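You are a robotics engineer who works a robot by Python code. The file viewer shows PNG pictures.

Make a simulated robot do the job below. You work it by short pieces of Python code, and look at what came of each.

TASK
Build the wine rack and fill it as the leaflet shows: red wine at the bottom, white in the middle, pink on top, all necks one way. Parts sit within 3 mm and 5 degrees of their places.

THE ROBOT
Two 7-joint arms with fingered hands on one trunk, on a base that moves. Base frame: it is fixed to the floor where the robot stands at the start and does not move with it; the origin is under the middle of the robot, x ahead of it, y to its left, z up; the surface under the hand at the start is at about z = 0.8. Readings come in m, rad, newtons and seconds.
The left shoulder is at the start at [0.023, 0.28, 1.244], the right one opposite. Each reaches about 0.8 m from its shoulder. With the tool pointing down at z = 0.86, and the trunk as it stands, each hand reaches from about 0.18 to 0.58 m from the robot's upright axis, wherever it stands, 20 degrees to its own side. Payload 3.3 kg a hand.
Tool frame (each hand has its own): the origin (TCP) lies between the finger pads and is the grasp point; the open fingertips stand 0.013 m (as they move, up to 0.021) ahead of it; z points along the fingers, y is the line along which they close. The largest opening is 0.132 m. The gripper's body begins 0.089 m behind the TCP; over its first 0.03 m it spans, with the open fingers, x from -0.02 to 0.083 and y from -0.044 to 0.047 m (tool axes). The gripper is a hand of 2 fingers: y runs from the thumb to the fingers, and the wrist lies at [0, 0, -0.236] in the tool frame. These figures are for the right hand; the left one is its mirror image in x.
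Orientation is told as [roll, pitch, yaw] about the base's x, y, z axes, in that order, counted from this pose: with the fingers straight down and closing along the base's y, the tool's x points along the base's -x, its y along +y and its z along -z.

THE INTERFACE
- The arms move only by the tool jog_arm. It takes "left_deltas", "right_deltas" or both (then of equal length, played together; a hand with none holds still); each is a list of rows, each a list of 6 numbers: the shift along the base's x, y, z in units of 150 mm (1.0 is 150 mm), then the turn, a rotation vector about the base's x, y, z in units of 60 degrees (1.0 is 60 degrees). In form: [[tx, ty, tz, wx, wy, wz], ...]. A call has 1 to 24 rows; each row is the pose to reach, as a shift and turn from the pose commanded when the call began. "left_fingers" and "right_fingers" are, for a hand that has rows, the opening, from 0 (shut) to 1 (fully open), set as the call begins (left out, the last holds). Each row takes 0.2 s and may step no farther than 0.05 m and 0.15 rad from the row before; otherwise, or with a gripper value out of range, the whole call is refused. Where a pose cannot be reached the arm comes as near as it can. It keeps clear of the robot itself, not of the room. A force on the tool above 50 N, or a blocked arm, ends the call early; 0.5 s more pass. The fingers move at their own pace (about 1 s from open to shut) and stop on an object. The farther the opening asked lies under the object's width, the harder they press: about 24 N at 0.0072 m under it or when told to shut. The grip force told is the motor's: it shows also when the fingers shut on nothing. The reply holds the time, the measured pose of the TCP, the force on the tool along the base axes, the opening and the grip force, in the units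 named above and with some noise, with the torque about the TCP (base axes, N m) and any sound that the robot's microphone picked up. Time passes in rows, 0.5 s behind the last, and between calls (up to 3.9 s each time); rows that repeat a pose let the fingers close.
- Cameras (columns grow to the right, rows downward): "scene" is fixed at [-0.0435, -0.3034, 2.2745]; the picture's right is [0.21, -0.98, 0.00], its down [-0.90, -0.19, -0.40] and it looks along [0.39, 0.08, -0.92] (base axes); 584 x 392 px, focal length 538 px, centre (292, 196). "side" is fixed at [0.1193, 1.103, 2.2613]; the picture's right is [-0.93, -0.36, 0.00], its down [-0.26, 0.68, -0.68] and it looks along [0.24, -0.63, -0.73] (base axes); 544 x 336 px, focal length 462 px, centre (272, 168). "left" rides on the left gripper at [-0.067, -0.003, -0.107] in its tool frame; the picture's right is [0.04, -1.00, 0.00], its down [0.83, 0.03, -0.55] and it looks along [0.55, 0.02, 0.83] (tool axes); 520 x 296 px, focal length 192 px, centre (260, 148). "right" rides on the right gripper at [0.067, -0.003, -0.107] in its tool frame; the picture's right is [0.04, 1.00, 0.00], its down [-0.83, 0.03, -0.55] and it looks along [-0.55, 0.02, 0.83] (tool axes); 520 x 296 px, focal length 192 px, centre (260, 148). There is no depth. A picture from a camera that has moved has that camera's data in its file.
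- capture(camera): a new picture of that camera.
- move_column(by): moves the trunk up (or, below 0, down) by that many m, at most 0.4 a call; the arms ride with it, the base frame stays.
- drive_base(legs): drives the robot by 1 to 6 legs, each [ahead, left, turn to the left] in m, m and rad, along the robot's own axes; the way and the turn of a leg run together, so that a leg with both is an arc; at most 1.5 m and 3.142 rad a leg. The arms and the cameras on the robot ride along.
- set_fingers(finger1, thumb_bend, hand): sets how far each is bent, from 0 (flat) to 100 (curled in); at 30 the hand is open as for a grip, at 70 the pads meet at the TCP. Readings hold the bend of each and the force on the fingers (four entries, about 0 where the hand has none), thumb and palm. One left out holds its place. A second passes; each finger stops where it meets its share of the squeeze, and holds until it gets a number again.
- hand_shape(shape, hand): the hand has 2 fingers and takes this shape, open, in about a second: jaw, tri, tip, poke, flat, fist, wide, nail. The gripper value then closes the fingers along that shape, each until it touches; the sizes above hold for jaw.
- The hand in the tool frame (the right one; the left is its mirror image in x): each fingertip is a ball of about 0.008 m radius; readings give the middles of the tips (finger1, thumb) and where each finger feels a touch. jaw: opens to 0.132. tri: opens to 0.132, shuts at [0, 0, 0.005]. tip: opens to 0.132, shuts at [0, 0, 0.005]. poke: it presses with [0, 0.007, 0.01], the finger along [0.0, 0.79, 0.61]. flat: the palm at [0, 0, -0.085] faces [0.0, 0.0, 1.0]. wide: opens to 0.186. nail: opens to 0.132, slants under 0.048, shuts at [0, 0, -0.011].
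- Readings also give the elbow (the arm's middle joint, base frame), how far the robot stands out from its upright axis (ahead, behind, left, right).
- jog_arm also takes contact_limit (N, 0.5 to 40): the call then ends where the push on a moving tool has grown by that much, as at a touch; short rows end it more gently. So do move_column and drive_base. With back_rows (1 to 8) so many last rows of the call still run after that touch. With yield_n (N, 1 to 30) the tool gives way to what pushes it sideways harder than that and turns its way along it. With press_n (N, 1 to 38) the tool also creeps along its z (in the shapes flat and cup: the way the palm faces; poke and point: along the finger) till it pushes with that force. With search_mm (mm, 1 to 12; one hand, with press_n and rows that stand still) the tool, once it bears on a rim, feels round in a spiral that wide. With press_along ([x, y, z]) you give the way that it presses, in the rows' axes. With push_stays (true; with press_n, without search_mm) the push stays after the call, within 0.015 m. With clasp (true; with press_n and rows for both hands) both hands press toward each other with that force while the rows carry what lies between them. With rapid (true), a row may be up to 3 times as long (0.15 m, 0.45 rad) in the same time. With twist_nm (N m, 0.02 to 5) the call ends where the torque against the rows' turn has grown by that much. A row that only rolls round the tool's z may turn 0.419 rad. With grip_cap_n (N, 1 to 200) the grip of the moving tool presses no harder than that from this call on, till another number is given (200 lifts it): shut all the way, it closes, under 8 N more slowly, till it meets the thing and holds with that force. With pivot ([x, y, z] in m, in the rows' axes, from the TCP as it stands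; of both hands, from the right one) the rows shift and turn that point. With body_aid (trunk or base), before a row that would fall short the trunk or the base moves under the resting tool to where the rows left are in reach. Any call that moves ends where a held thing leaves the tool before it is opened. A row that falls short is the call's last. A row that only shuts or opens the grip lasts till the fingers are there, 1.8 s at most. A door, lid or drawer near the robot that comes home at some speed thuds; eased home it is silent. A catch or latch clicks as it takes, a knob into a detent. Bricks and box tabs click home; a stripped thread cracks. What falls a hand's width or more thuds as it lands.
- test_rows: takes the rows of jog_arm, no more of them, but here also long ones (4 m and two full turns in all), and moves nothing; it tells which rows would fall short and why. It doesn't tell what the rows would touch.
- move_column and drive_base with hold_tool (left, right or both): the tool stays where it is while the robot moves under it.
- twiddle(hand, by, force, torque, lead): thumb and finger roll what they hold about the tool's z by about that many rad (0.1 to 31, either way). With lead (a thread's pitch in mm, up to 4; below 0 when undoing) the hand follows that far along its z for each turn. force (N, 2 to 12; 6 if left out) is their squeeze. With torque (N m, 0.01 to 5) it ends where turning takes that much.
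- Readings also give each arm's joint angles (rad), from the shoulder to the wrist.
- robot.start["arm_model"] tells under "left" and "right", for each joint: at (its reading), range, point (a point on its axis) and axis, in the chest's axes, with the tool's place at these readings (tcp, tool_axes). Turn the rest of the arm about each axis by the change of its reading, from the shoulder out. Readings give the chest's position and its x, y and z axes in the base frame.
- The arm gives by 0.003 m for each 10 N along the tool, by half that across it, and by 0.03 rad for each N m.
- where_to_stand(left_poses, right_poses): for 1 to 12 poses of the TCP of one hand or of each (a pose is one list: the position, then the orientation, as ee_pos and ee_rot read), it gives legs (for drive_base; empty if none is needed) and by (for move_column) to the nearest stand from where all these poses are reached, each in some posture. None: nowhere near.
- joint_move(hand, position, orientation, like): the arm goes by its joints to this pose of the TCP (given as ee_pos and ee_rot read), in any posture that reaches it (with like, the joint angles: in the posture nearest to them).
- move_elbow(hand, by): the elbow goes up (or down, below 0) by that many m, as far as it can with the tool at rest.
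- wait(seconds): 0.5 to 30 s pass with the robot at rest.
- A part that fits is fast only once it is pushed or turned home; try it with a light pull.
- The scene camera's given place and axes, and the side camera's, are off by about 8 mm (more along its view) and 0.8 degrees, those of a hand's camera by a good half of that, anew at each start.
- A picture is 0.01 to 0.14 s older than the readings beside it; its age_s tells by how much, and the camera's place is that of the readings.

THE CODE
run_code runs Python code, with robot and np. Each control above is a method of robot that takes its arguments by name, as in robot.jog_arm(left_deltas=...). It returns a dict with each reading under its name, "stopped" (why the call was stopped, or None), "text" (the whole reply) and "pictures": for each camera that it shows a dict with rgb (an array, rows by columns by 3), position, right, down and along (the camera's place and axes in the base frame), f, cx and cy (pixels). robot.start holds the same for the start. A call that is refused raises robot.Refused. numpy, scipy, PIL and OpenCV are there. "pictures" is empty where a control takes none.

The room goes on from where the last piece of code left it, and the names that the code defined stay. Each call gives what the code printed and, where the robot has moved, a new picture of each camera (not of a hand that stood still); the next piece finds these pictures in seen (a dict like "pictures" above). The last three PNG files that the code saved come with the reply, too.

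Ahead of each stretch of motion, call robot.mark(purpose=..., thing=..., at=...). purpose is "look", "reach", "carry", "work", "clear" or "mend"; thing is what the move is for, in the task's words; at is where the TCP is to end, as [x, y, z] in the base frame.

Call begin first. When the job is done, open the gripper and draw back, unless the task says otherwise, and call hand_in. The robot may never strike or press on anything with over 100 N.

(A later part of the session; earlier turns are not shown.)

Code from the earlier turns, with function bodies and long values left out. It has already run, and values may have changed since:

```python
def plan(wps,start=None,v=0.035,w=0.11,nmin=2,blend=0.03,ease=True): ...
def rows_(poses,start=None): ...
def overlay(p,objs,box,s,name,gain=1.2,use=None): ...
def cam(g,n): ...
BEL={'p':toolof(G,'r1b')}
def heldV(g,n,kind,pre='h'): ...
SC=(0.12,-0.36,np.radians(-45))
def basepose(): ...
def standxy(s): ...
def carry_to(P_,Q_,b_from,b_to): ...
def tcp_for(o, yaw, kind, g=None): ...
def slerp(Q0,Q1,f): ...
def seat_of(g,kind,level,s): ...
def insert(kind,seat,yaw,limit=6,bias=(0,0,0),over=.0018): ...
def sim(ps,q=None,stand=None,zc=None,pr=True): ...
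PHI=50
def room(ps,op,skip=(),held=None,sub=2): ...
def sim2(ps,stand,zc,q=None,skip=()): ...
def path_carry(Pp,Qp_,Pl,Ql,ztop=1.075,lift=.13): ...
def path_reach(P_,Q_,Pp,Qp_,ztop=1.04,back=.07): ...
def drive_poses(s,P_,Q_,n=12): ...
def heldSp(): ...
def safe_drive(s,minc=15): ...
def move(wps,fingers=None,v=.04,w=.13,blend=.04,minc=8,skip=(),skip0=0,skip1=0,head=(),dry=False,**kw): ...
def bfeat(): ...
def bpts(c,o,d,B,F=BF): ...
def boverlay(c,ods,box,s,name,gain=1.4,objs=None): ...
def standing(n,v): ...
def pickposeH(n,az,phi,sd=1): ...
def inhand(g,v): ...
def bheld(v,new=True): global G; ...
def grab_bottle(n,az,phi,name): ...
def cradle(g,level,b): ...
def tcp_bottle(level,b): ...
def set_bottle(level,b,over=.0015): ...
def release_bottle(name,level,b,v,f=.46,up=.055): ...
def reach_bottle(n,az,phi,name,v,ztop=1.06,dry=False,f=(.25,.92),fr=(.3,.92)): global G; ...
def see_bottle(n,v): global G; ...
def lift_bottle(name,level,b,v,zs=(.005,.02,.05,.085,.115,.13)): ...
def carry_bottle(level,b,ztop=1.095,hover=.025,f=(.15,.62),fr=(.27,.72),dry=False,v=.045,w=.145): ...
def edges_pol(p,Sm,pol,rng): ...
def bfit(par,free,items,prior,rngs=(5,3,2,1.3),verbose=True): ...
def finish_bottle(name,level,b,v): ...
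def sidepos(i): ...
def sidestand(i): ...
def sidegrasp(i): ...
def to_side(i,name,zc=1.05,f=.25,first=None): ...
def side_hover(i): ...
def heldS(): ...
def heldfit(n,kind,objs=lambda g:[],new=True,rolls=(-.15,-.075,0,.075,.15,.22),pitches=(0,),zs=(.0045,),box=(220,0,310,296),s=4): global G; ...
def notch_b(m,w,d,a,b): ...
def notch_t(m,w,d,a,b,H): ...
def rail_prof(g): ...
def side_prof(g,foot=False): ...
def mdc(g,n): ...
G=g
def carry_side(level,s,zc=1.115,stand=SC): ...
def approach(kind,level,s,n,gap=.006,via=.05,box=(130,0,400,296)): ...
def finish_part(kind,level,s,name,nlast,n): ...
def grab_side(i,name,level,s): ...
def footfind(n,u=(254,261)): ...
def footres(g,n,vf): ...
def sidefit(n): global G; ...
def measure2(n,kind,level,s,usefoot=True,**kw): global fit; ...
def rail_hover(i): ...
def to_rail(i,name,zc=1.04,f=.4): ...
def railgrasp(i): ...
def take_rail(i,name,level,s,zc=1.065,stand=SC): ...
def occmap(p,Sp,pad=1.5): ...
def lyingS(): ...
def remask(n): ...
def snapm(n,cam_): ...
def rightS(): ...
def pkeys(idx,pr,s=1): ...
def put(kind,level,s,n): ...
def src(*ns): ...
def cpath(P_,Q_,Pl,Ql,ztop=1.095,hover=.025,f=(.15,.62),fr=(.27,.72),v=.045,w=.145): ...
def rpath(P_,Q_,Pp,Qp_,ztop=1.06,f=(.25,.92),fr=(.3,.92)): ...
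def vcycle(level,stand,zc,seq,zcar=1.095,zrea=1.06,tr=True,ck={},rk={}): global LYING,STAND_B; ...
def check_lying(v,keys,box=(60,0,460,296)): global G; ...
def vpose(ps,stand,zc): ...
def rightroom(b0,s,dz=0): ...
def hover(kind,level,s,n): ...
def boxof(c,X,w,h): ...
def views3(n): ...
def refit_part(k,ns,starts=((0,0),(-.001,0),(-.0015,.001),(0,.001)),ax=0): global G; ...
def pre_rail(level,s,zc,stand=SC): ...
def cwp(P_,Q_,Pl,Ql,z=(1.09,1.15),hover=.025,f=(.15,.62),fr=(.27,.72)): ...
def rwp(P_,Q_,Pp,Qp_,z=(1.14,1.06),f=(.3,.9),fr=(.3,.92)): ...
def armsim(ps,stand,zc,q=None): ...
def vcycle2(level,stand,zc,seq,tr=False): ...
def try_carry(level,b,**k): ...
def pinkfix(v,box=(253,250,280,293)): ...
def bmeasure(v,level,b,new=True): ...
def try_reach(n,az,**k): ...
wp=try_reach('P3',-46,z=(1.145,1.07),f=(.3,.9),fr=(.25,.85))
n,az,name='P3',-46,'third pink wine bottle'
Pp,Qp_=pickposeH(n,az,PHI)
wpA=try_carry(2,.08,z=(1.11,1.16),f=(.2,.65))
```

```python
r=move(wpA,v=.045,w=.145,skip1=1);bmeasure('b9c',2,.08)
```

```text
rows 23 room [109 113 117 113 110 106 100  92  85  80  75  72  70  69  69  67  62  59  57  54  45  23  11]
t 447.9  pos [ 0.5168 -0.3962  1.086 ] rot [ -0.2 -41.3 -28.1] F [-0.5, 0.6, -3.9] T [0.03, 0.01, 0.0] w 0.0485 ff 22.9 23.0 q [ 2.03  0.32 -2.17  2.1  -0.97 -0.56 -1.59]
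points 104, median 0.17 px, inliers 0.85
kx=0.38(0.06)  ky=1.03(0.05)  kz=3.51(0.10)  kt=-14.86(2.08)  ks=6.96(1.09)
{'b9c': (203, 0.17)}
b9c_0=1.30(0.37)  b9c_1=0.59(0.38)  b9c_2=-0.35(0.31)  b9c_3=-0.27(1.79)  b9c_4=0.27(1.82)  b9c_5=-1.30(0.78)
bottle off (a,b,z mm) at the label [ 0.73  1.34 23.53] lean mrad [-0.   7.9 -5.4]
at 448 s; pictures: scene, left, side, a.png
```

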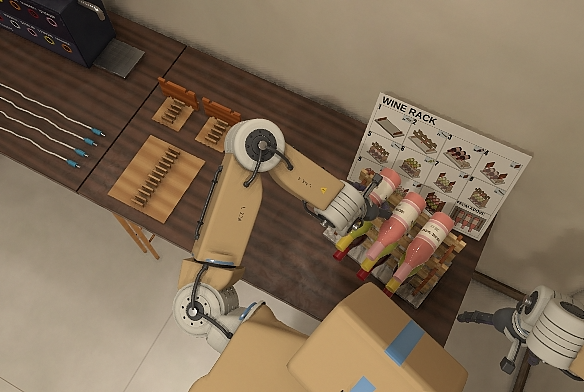

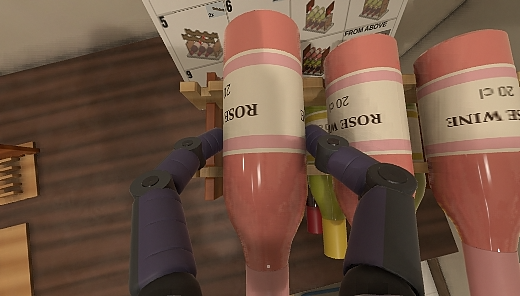

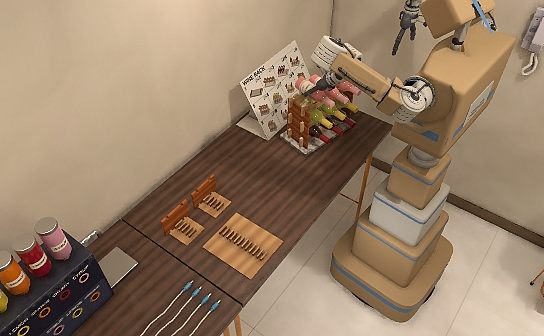

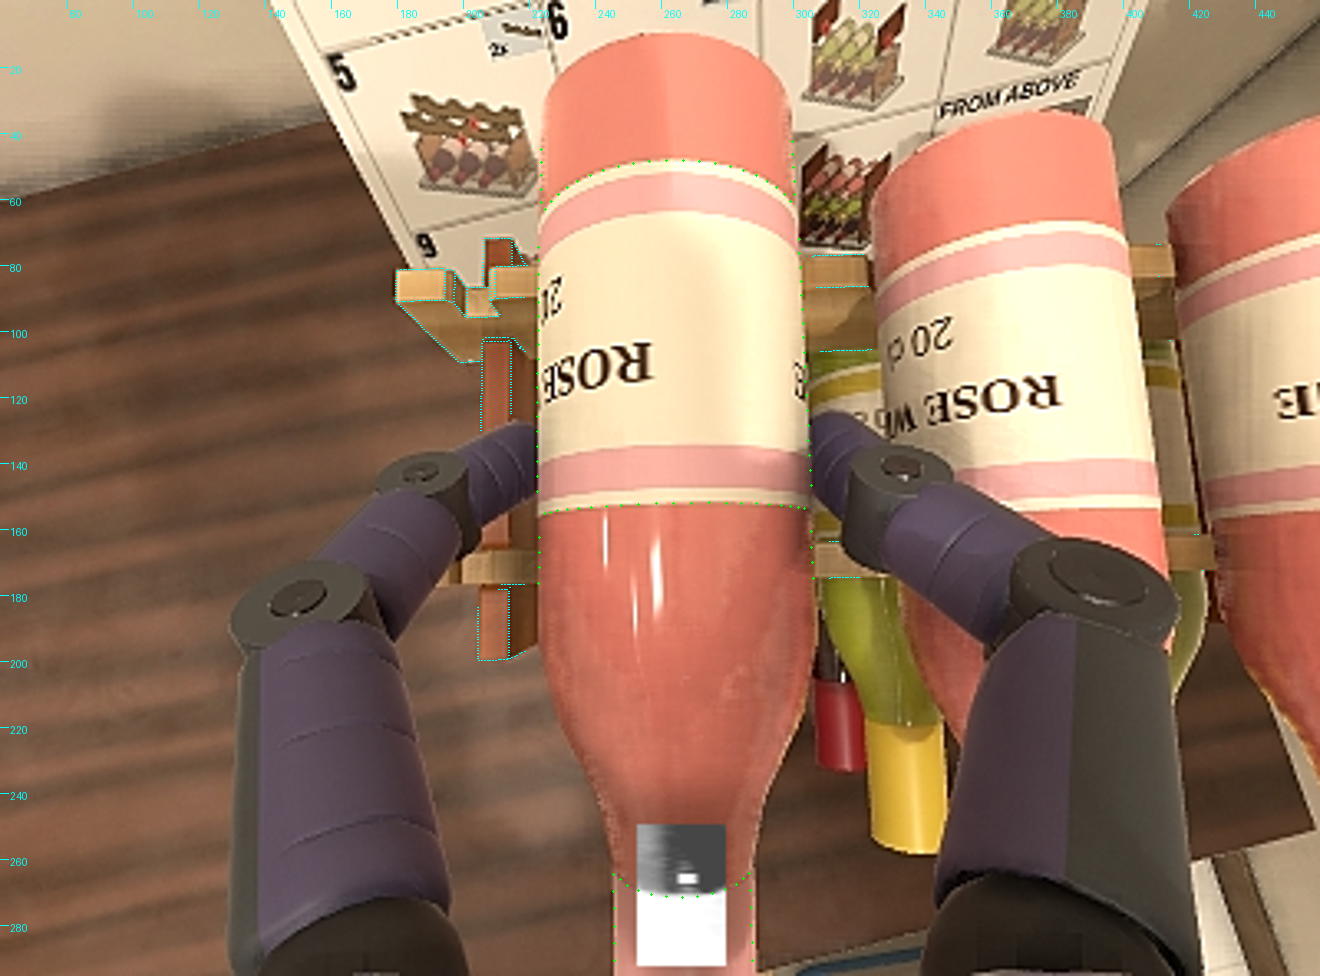

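```python
finish_bottle(name,2,.08,'b9')
check_lying('b9e',[(2,-.08),(2,0),(2,.08)],box=(140,0,520,296))
i=5;Pg,Qg=sidegrasp(i);Ph,Qh=carry_to(np.r_[Pg[:2],1.04],Qg,standxy(sidestand(i)),basepose());P_,Q_=BEL['p'];print(P_,Ph)
wp=[(np.r_[(P_+(Ph-P_)*.2)[:2],1.125],slerp(Q_,Qh,.2)),(Ph,Qh)]
ps=move(wp,fingers=.125,v=.044,w=.145,dry=True);o=sim(ps)
print(room(drive_poses(sidestand(i),Ph,Qh),.02,sub=1),rightroom(None,sidestand(i)))
```

```text
t 449.7  pos [ 0.514  -0.398   1.0607] rot [  0.4 -41.1 -27.8] F [0.7, 1.1, -1.0] T [-0.03, 0.02, -0.03] w 0.0485 ff 23.4 22.7 q [ 1.96  0.29 -2.19  2.07 -0.97 -0.61 -1.58]
points 106, median 0.18 px, inliers 0.85
kx=0.26(0.06)  ky=0.89(0.05)  kz=3.30(0.10)  kt=-10.28(2.02)  ks=3.66(1.15)
{'b9d': (262, 0.14)}
b9d_0=1.04(0.31)  b9d_1=1.10(0.33)  b9d_2=-0.18(0.22)  b9d_3=-0.39(1.68)  b9d_4=-1.04(1.71)  b9d_5=-1.83(0.80)
bottle off (a,b,z mm) at the label [-0.54 -0.53 -0.26] lean mrad [ 0.  -3.2 -4.4]
t 452.2  pos [ 0.5001 -0.3918  1.1133] rot [  0.5 -41.  -27.8] F [-0.8, 0.0, 0.3] T [0.0, 0.0, 0.02] w 0.0592 ff 0.0 0.1 q [ 2.11  0.32 -2.11  2.17 -1.07 -0.48 -1.48]
{'b9e': (328, 0.23)}
points 143, median 0.15 px, inliers 0.95
2 0.08 ya=-0.63(0.06)  yb=0.05(0.06)  yz=-0.24(0.18)  yt=0.43(2.31)  ys=-1.21(0.88)
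{'b9e': (326, 0.23)}
points 122, median 0.14 px, inliers 0.93
2 -0.08 ya=0.10(0.06)  yb=0.64(0.17)  yz=-0.02(0.17)  yt=-0.59(2.35)  ys=-1.29(2.37)
points 90, median 0.14 px, inliers 0.92
2 0 ya=0.31(0.12)  yb=0.41(0.13)  yz=-0.19(0.23)  yt=-2.06(4.38)  ys=1.32(1.93)
points 143, median 0.15 px, inliers 0.94
2 0.08 ya=-0.66(0.06)  yb=0.03(0.06)  yz=-0.23(0.18)  yt=0.27(2.31)  ys=-1.34(0.88)
[ 0.5004 -0.3909  1.1132] [ 0.5715 -0.0239  1.04  ]
rows 17 room [ 24  23  26  37  50  58  62  75  95 119 144 170 198 221 226 222 220]
every row is in reach
left fingertips at the last pose, as now bent (base frame): [[0.535, -0.029, 1.03], [0.609, -0.017, 1.04]]
[[ 2.051  0.369 -2.019  2.162 -1.173 -0.474 -1.44   0.     0.293  1.     1.444]
 [ 2.11   0.45  -2.041  2.202 -1.231 -0.387 -1.188  0.     0.235  1.     1.454]
 [ 2.131  0.544 -2.083  2.205 -1.254 -0.326 -0.999  0.     0.212  1.     1.453]
 [ 2.123  0.66  -2.118  2.17  -1.268 -0.276 -0.868  0.     0.198  1.     1.441]
 [ 2.103  0.789 -2.129  2.096 -1.287 -0.216 -0.786  0.     0.179  1.     1.425]
 [ 2.076  0.914 -2.128  1.978 -1.302 -0.147 -0.741  0.     0.164  1.     1.408]
 [ 2.04   1.015 -2.119  1.813 -1.314 -0.065 -0.721  0.     0.152  1.     1.391]
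 [ 1.99   1.079 -2.106  1.591 -1.321  0.036 -0.721  0.     0.145  1.     1.377]
 [ 1.956  1.092 -2.104  1.439 -1.322  0.106 -0.729  0.     0.144  1.     1.371]]
[220 206 192 180 168 159 151 145 140 137 136 133] 161.3303115135817
at 452 s; pictures: scene, left, side, a.png, b.png
```

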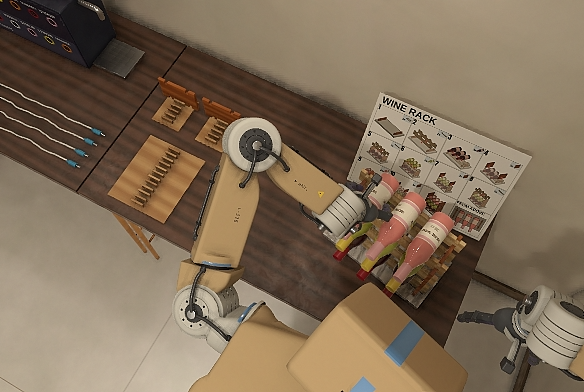

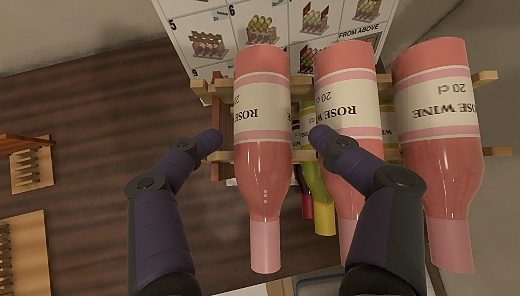

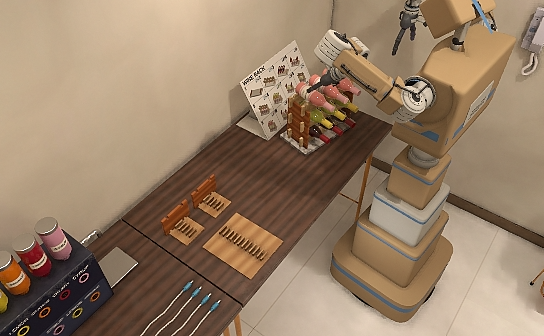

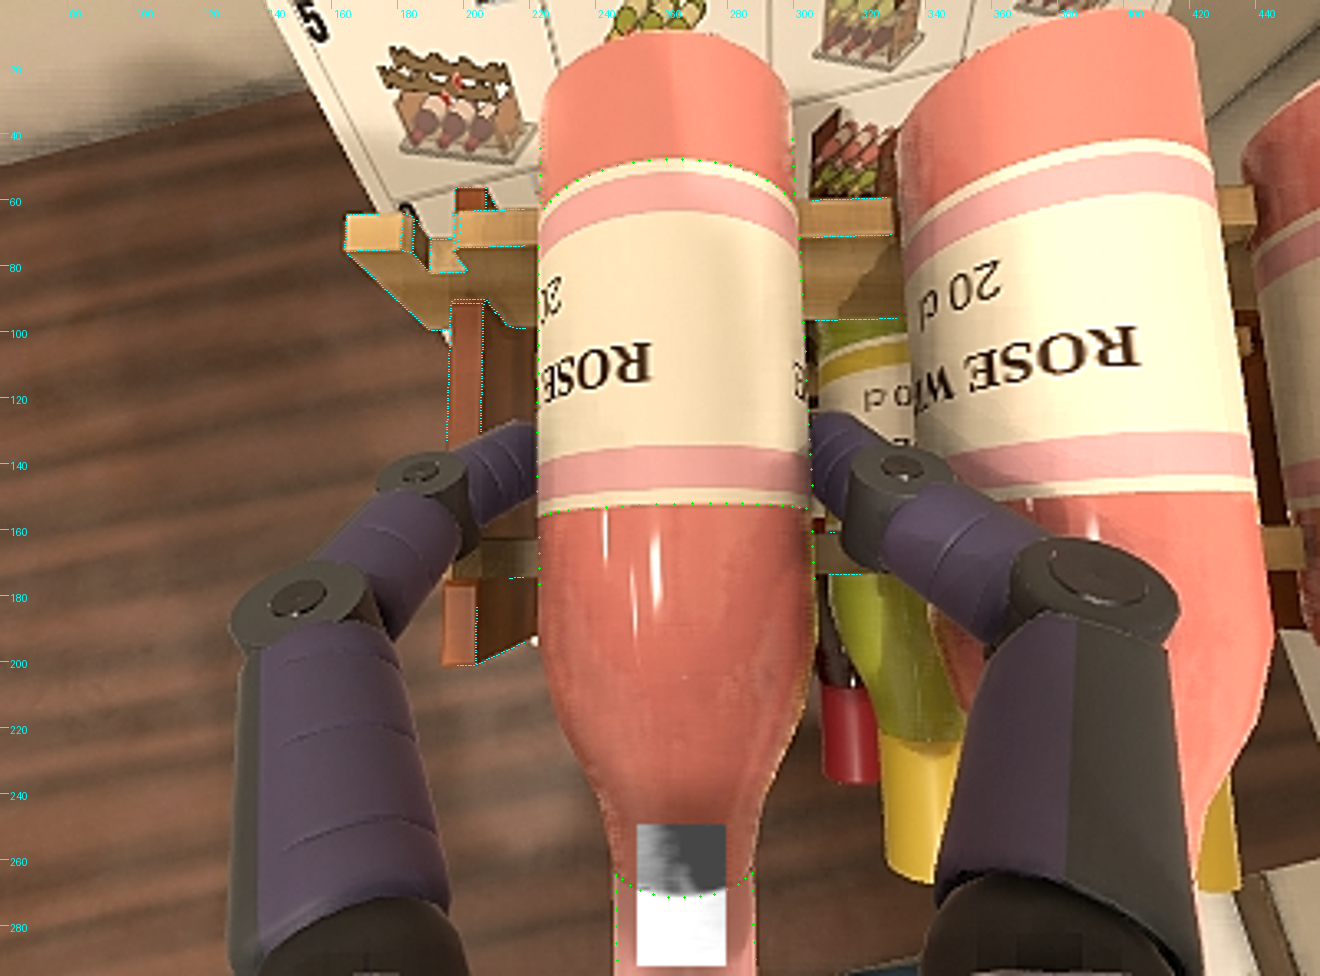

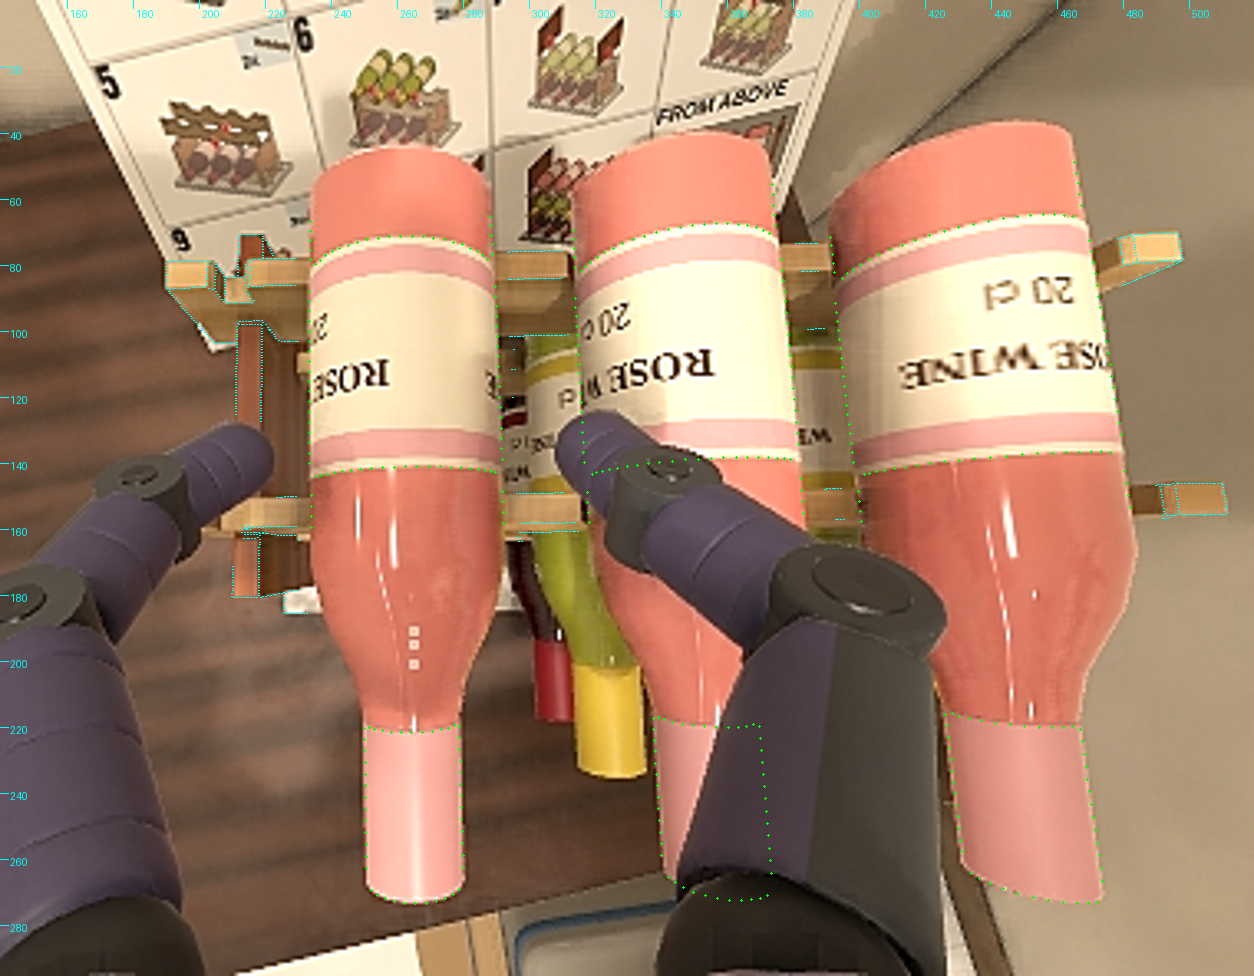

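```python
i,name=5,'fifth side board'
Ph,Qh=carry_to(np.r_[Pg[:2],1.0],Qg,standxy(sidestand(i)),basepose())
wp=[(np.r_[(P_+(Ph-P_)*.12)[:2],1.14],slerp(Q_,Qh,.12)),(np.r_[(P_+(Ph-P_)*.4)[:2],1.12],slerp(Q_,Qh,.42)),(Ph,Qh)]
ps=plan(wp,start=BEL['p'],v=.044,w=.145,blend=.04);c0=room([BEL['p']]+ps,.02);c1=room(drive_poses(sidestand(i),Ph,Qh),.02,sub=1);print(c0,c1)
if c0.min()>14 and c1.min()>40: to_side(i,name,zc=1.0,first=wp)
```

```text
[ 20  29  43  54  66  71  77  87 102 120 141 164 190 208 196 187 182] [182 181 166 151 138 126 116 108 101  97  96  93]
rows 17 room [ 28  32  40  48  57  72  73  81  95 115 138 164 190 205 193 184 180]
t 456.6  pos [ 0.5712 -0.0234  0.9988] rot [-6.8 -0.5 99.1] F [0.2, 0.4, 0.4] T [-0.01, 0.02, -0.01] w 0.0169 ff 0.0 0.0 q [ 1.93  1.08 -2.22  1.47 -1.17  0.1  -0.68]
drive room 92 161
t 459.8  pos [0.8023 0.0874 0.9979] rot [-6.8 -0.4 74.5] F [-1.0, -0.1, -0.3] T [0.0, 0.04, -0.01] w 0.0169 ff 0.0 0.1 q [ 1.92  1.08 -2.22  1.47 -1.17  0.09 -0.68]
base off [-0.0007 -0.0031 -0.0016]
rows 4 room [76 47 25 15]
t 461.1  pos [0.8008 0.0828 0.9206] rot [-6.8 -0.2 74.5] F [-0.3, 0.9, 0.7] T [0.03, -0.02, 0.02] w 0.0172 ff 0.0 0.0 q [ 1.68  1.04 -2.2   1.38 -0.97  0.06 -0.69]
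{'s5a': (312, 0.29)}
s5a_0=-1.29(0.18)  s5a_1=-0.70(0.44)  s5a_2=0.87(0.20)  s5a_3=-0.75(2.48)  s5a_4=1.90(1.06)  s5a_5=-2.83(0.90)
off [-0.0014 -0.0018  0.034 ] [-6.7147  0.1097 74.7381]
at 461 s; pictures: scene, right, left, side, a.png
```

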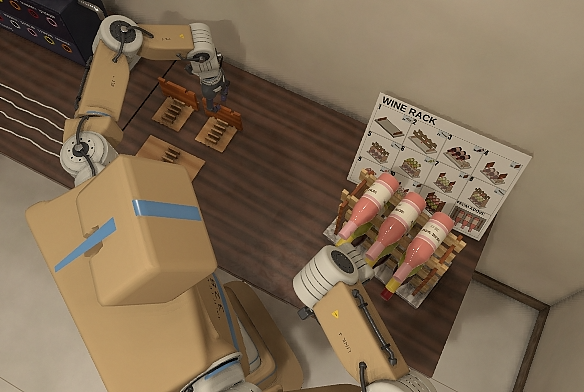

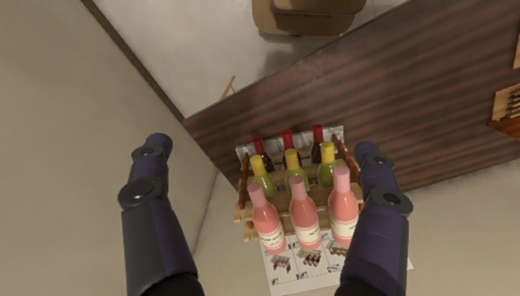

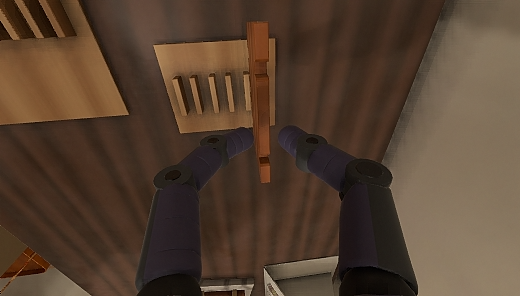

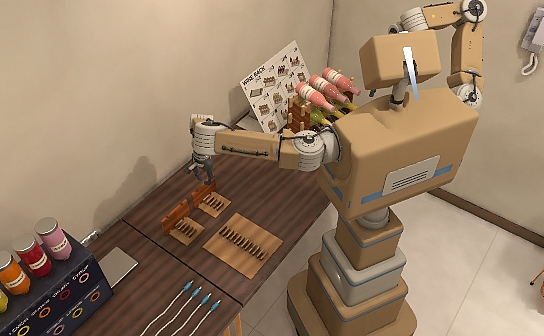

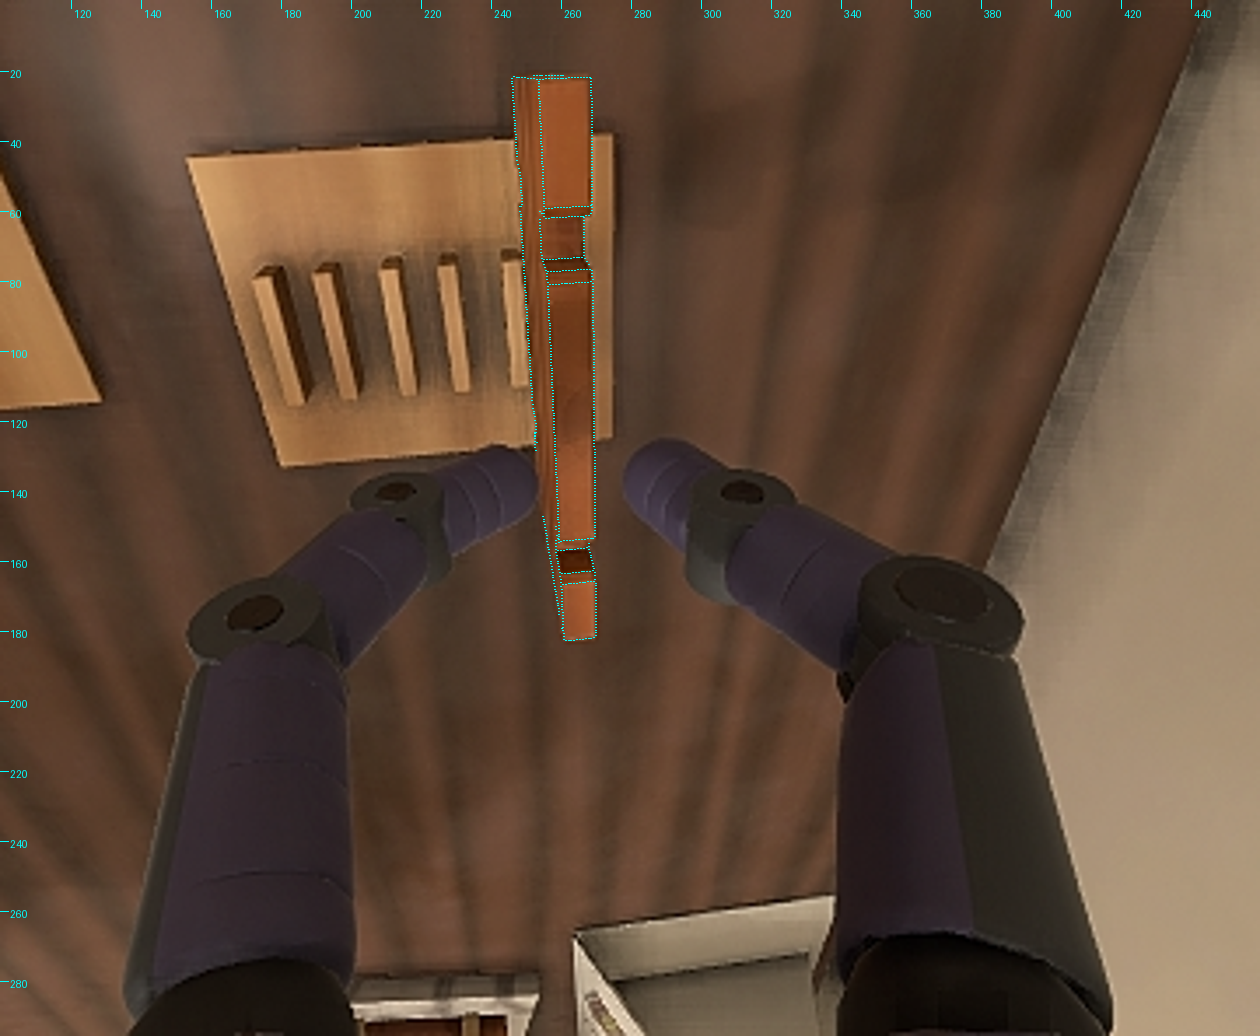

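```python
grab_side(i,name,2,-1);sidefit('s5b')
overlay(cam(G,'s5b'),[heldV(G,'s5b','side')],(243,16,279,130),9,'b.png',1.8)
def try_side(level,s,zc,stand):
    seat,yaw=seat_of(G,'side',level,s);P1,Q1=tcp_for(seat,yaw,'side');Ph,Qh=carry_to(np.r_[P1[:2],zc],Q1,standxy(stand),basepose());P_,Q_=BEL['p']
    ps=move([(P_+(Ph-P_)*[.4,.4,.55],slerp(Q_,Qh,.3)),(Ph,Qh)],v=.04,w=.14,dry=True);o=sim(ps);print(room(drive_poses(stand,Ph,Qh),.009,held=heldSp(),sub=1),rightroom(None,stand))
try_side(2,-1,1.205,SC)
```

```text
t 463.0  pos [0.8025 0.0826 0.8858] rot [-7.1 -0.3 74.5] F [0.3, -0.7, 0.6] T [0.01, 0.02, 0.01] w 0.0172 ff 0.0 0.0 q [ 1.56  1.   -2.2   1.3  -0.87  0.05 -0.7 ]
t 464.4  pos [0.8028 0.0824 0.8855] rot [-7.1 -0.3 74.5] F [-0.5, -0.5, 0.0] T [0.0, 0.01, -0.01] w 0.0068 ff 21.4 20.8 q [ 1.56  1.   -2.2   1.3  -0.87  0.06 -0.7 ]
[[-0.0003, 0.0053, 0.005], [-0.0008, -0.004, 0.0029]]
t 466.0  pos [0.8031 0.0826 0.9918] rot [-7.3 -0.2 74.5] F [0.9, 0.5, -1.0] T [0.0, 0.02, -0.01] w 0.0067 ff 21.4 21.4 q [ 1.86  1.1  -2.13  1.45 -1.2   0.06 -0.7 ]
52.8 [ -0.6   0.5   1.8  -8.1 -23.6  -4.1]
52.5 [ -0.5   0.5   2.   -6.8 -22.1  -4. ]
52.4 [ -0.6   0.5   1.9  -7.6 -22.8  -4.1]
{'s5b': (258, 0.35)}
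foot 25.09999999999995
hx=0.54(0.05)  hy=0.35(0.06)  hz_=3.87(0.11)  hrx=6.42(6.25)  hry=0.18(1.09)  hrz=-4.03(0.67)
rows 16 room [ 46  74 111 149 188 218 232 216 199 183 171 161 150 135 124 119]
every row is in reach
left fingertips at the last pose, as now bent (base frame): [[0.561, -0.216, 1.202], [0.552, -0.233, 1.202]]
[[ 1.806  1.087 -1.999  1.466 -1.284  0.038 -0.731  0.     0.182  1.     1.344]
 [ 2.007  0.972 -2.12   1.626 -1.316  0.136 -0.695  0.     0.15   1.     1.383]
 [ 2.15   0.812 -2.176  1.702 -1.312  0.273 -0.702  0.     0.154  1.     1.424]
 [ 2.207  0.66  -2.17   1.699 -1.295  0.387 -0.812  0.     0.171  1.     1.451]
 [ 2.231  0.512 -2.153  1.646 -1.276  0.488 -0.984  0.     0.19   1.     1.469]
 [ 2.255  0.348 -2.152  1.546 -1.257  0.605 -1.188  0.     0.209  1.     1.485]
 [ 2.282  0.163 -2.18   1.393 -1.238  0.747 -1.427  0.     0.228  1.     1.497]
 [ 2.305 -0.027 -2.254  1.207 -1.217  0.915 -1.667  0.     0.249  1.     1.501]]
[96 80 70 49 39 41 42 38 48 38 42 57] 179.2158484014461
at 466 s; pictures: scene, left, side, a.png, b.png
```

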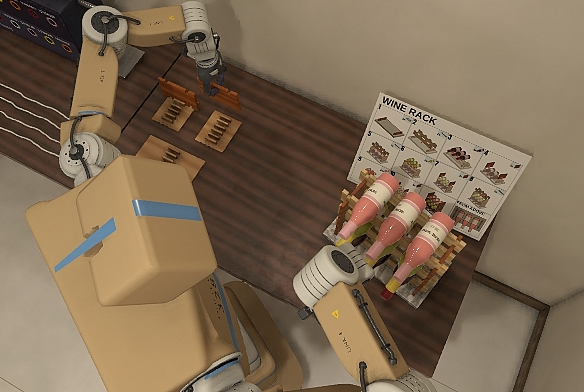

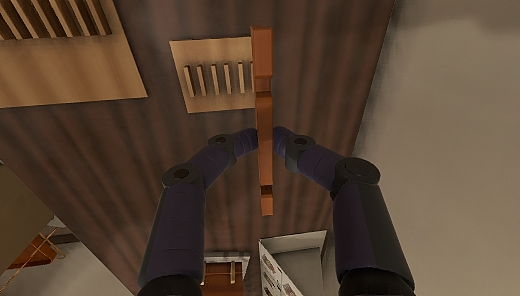

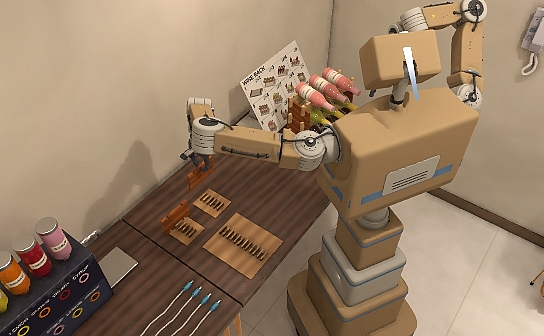

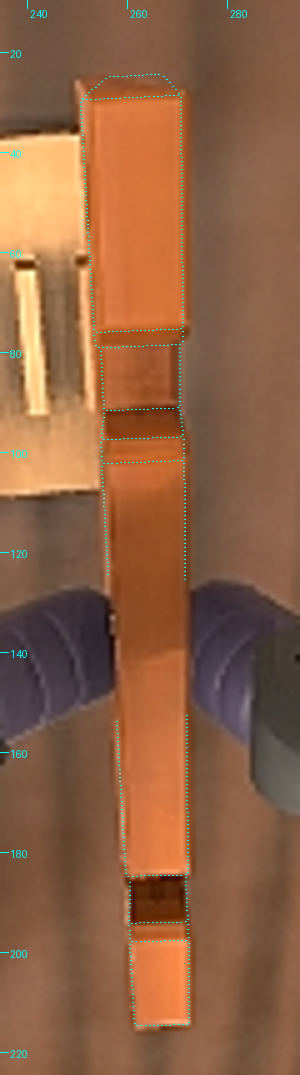

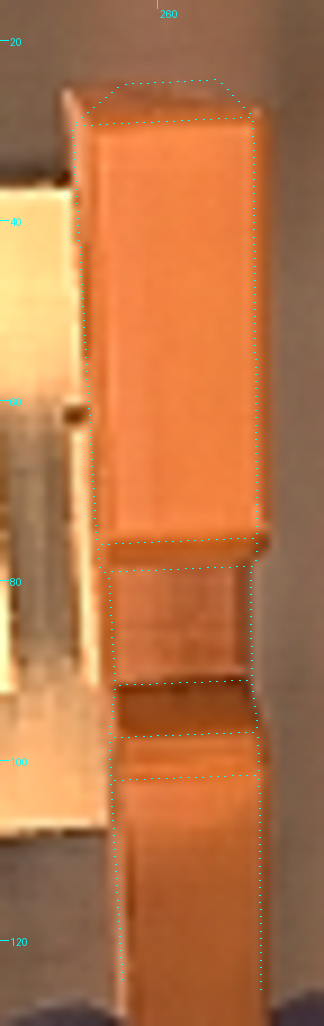

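```python
G.update(hx=.0003,hy=.0006,hz_=.0035,hrx=-.05,hry=.001,hrz=-.003)
carry_side(2,-1,zc=1.205)
seat,yaw,e=hover('side',2,-1,'t5')
```

```text
rows 16 room [ 46  74 111 149 187 218 233 217 200 185 172 162 151 136 124 119]
t 470.4  pos [ 0.5559 -0.2244  1.2059] rot [ -3.2  -0.5 -28.2] F [0.1, -0.1, -1.8] T [0.0, -0.01, 0.0] w 0.0063 ff 21.1 21.1 q [ 2.31  0.06 -2.18  1.31 -1.17  0.85 -1.64]
drive room 39 179
t 473.2  pos [ 0.4355 -0.5954  1.2049] rot [ -3.2  -0.3 -28.4] F [0.1, -0.2, -0.2] T [0.01, 0.0, 0.03] w 0.0063 ff 21.0 21.1 q [ 2.31  0.06 -2.18  1.3  -1.17  0.85 -1.64]
base off [ 0.0097  0.0072 -0.0036]
rows 4 room [47 31 15  7]
t 475.0  pos [ 0.4315 -0.5957  1.1368] rot [ -2.9  -0.1 -28. ] F [-0.1, 0.2, -0.7] T [0.0, 0.02, 0.01] w 0.0063 ff 21.1 21.2 q [ 2.17  0.1  -2.14  1.42 -1.1   0.65 -1.53]
{'t5a': (579, 0.22), 'Rt5a': (616, 0.21), 'St5a': (257, 0.15)}
hx=0.33(0.03)  hy=0.65(0.04)  hz_=3.50(0.10)  hrx=-41.47(2.42)  hry=-0.40(0.84)  hrz=-3.74(0.76)  t5a_0=-1.01(0.24)  t5a_1=-0.29(0.27)  t5a_2=0.27(0.21)  t5a_3=-2.52(0.75)  t5a_4=-0.54(0.75)  t5a_5=1.08(0.61)
ends off (a,b,z mm): [ 1.68  0.16 30.52] [ 1.68  0.02 30.48] roll,pitch,yaw mrad [-12.   -0.5   1.7]
  sd [0.12 0.21 0.18 0.12 0.23 0.17]
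at 475 s; pictures: scene, right, left, side, a.png, b.png
```

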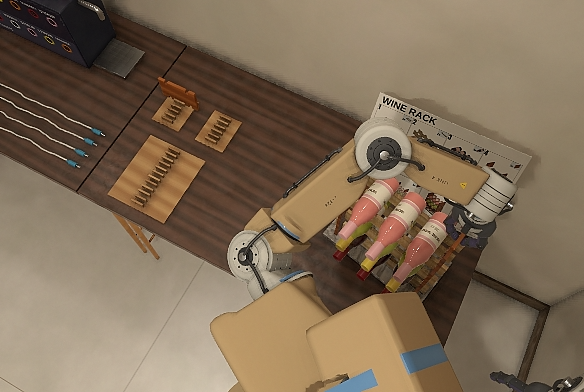

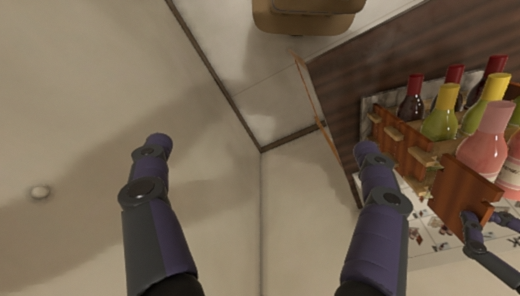

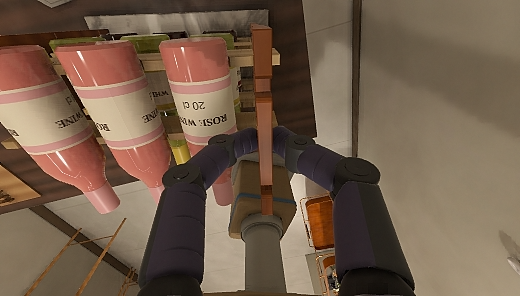

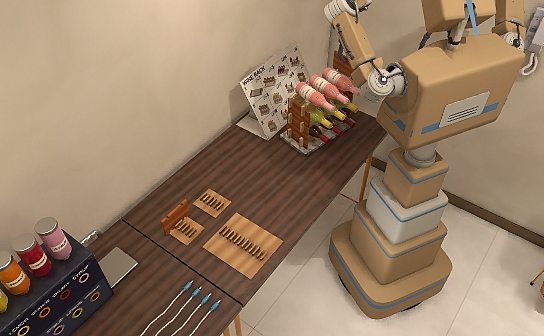

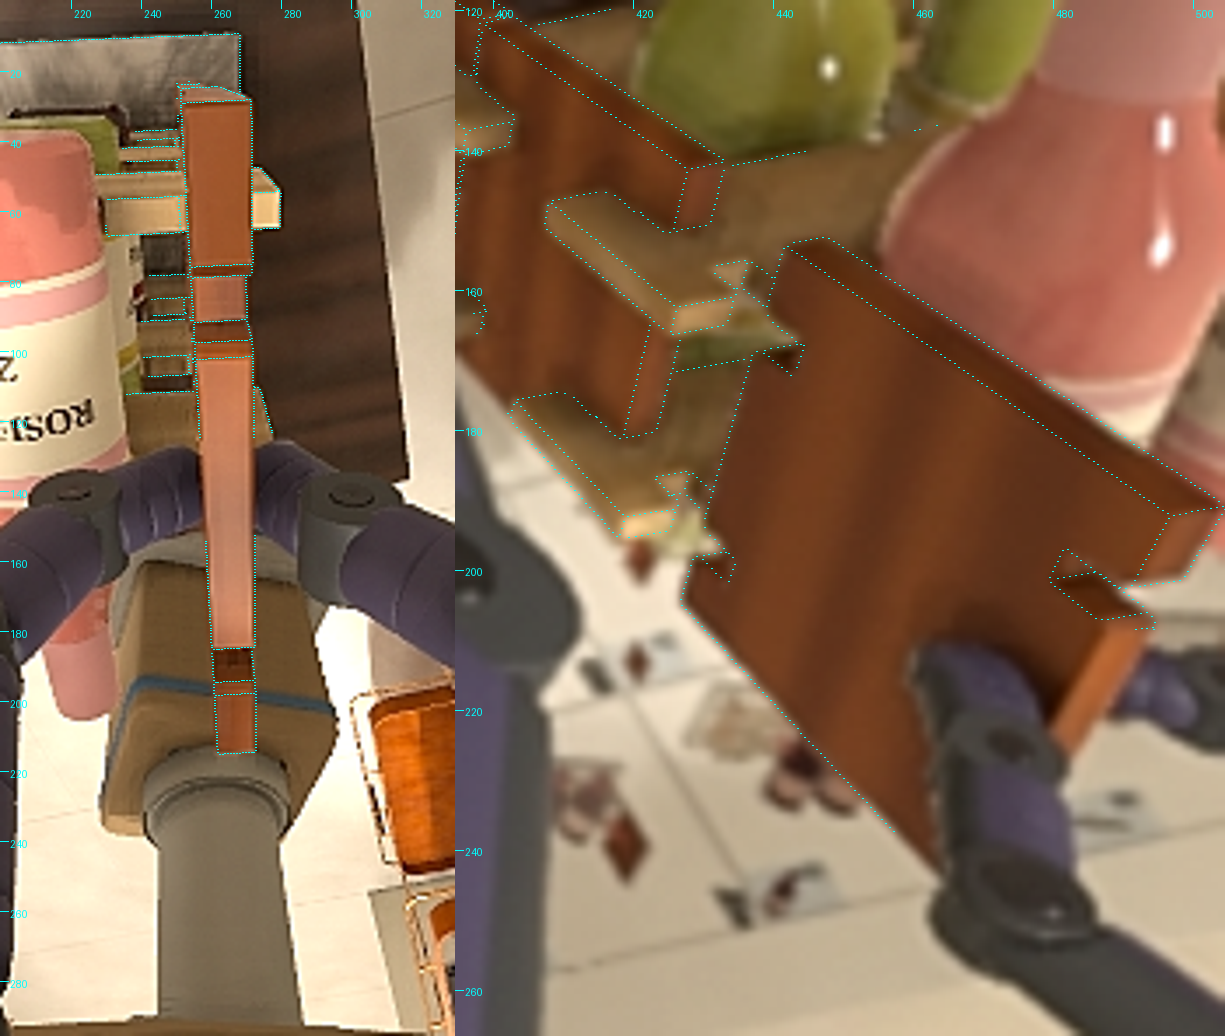

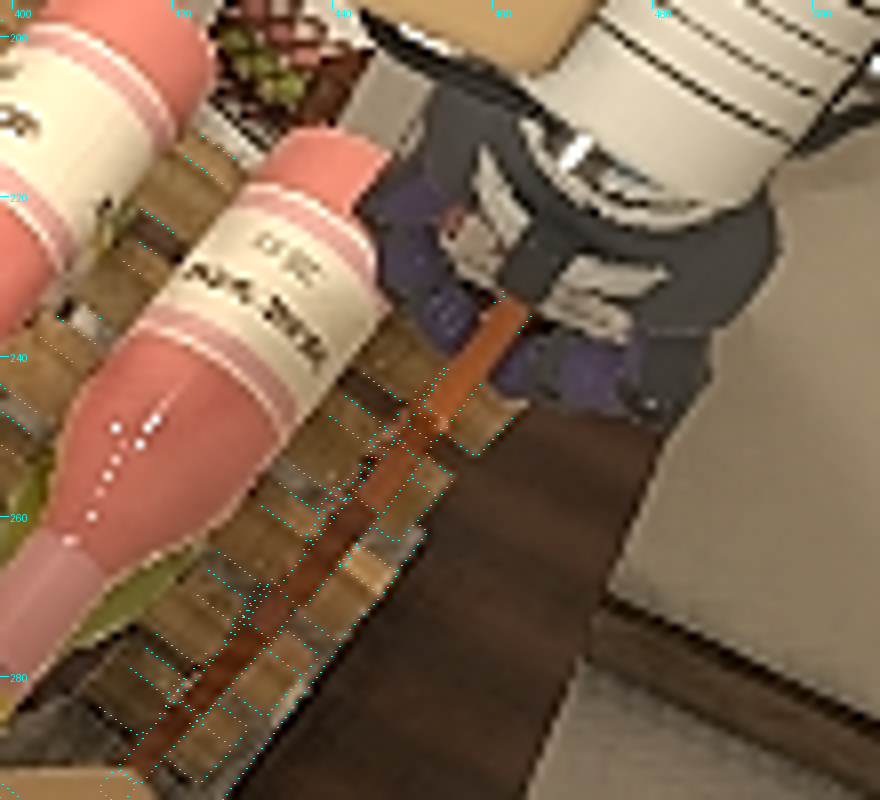

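```python
r=insert('side',seat,yaw)
seat,yaw,e=measure2('t5b','side',2,-1);views3('t5b')
```

```text
t 477.6  pos [ 0.4293 -0.5943  1.1075] rot [ -2.3  -0.2 -28.1] F [0.5, 0.2, 5.4] T [0.02, 0.02, 0.02] w 0.0071 ff 22.2 22.3 q [ 2.11  0.1  -2.15  1.44 -1.08  0.58 -1.5 ]
z left 1.0 mm
{'t5b': (585, 0.21), 'Rt5b': (527, 0.22), 'St5b': (236, 0.14)}
hx=0.35(0.03)  hy=0.48(0.05)  hz_=3.13(0.11)  hrx=-44.96(3.27)  hry=-0.36(0.86)  hrz=0.21(0.79)  t5b_0=-0.97(0.24)  t5b_1=-0.00(0.24)  t5b_2=-0.62(0.21)  t5b_3=1.20(0.76)  t5b_4=-0.23(0.79)  t5b_5=0.30(0.60)
ends off (a,b,z mm): [-0.13 -0.04  0.5 ] [-0.13  0.01  0.29] roll,pitch,yaw mrad [ 5.1 -2.8 -0.6]
  sd [0.12 0.29 0.2  0.12 0.3  0.19]
at 478 s; pictures: scene, left, side, a.png, b.png
```

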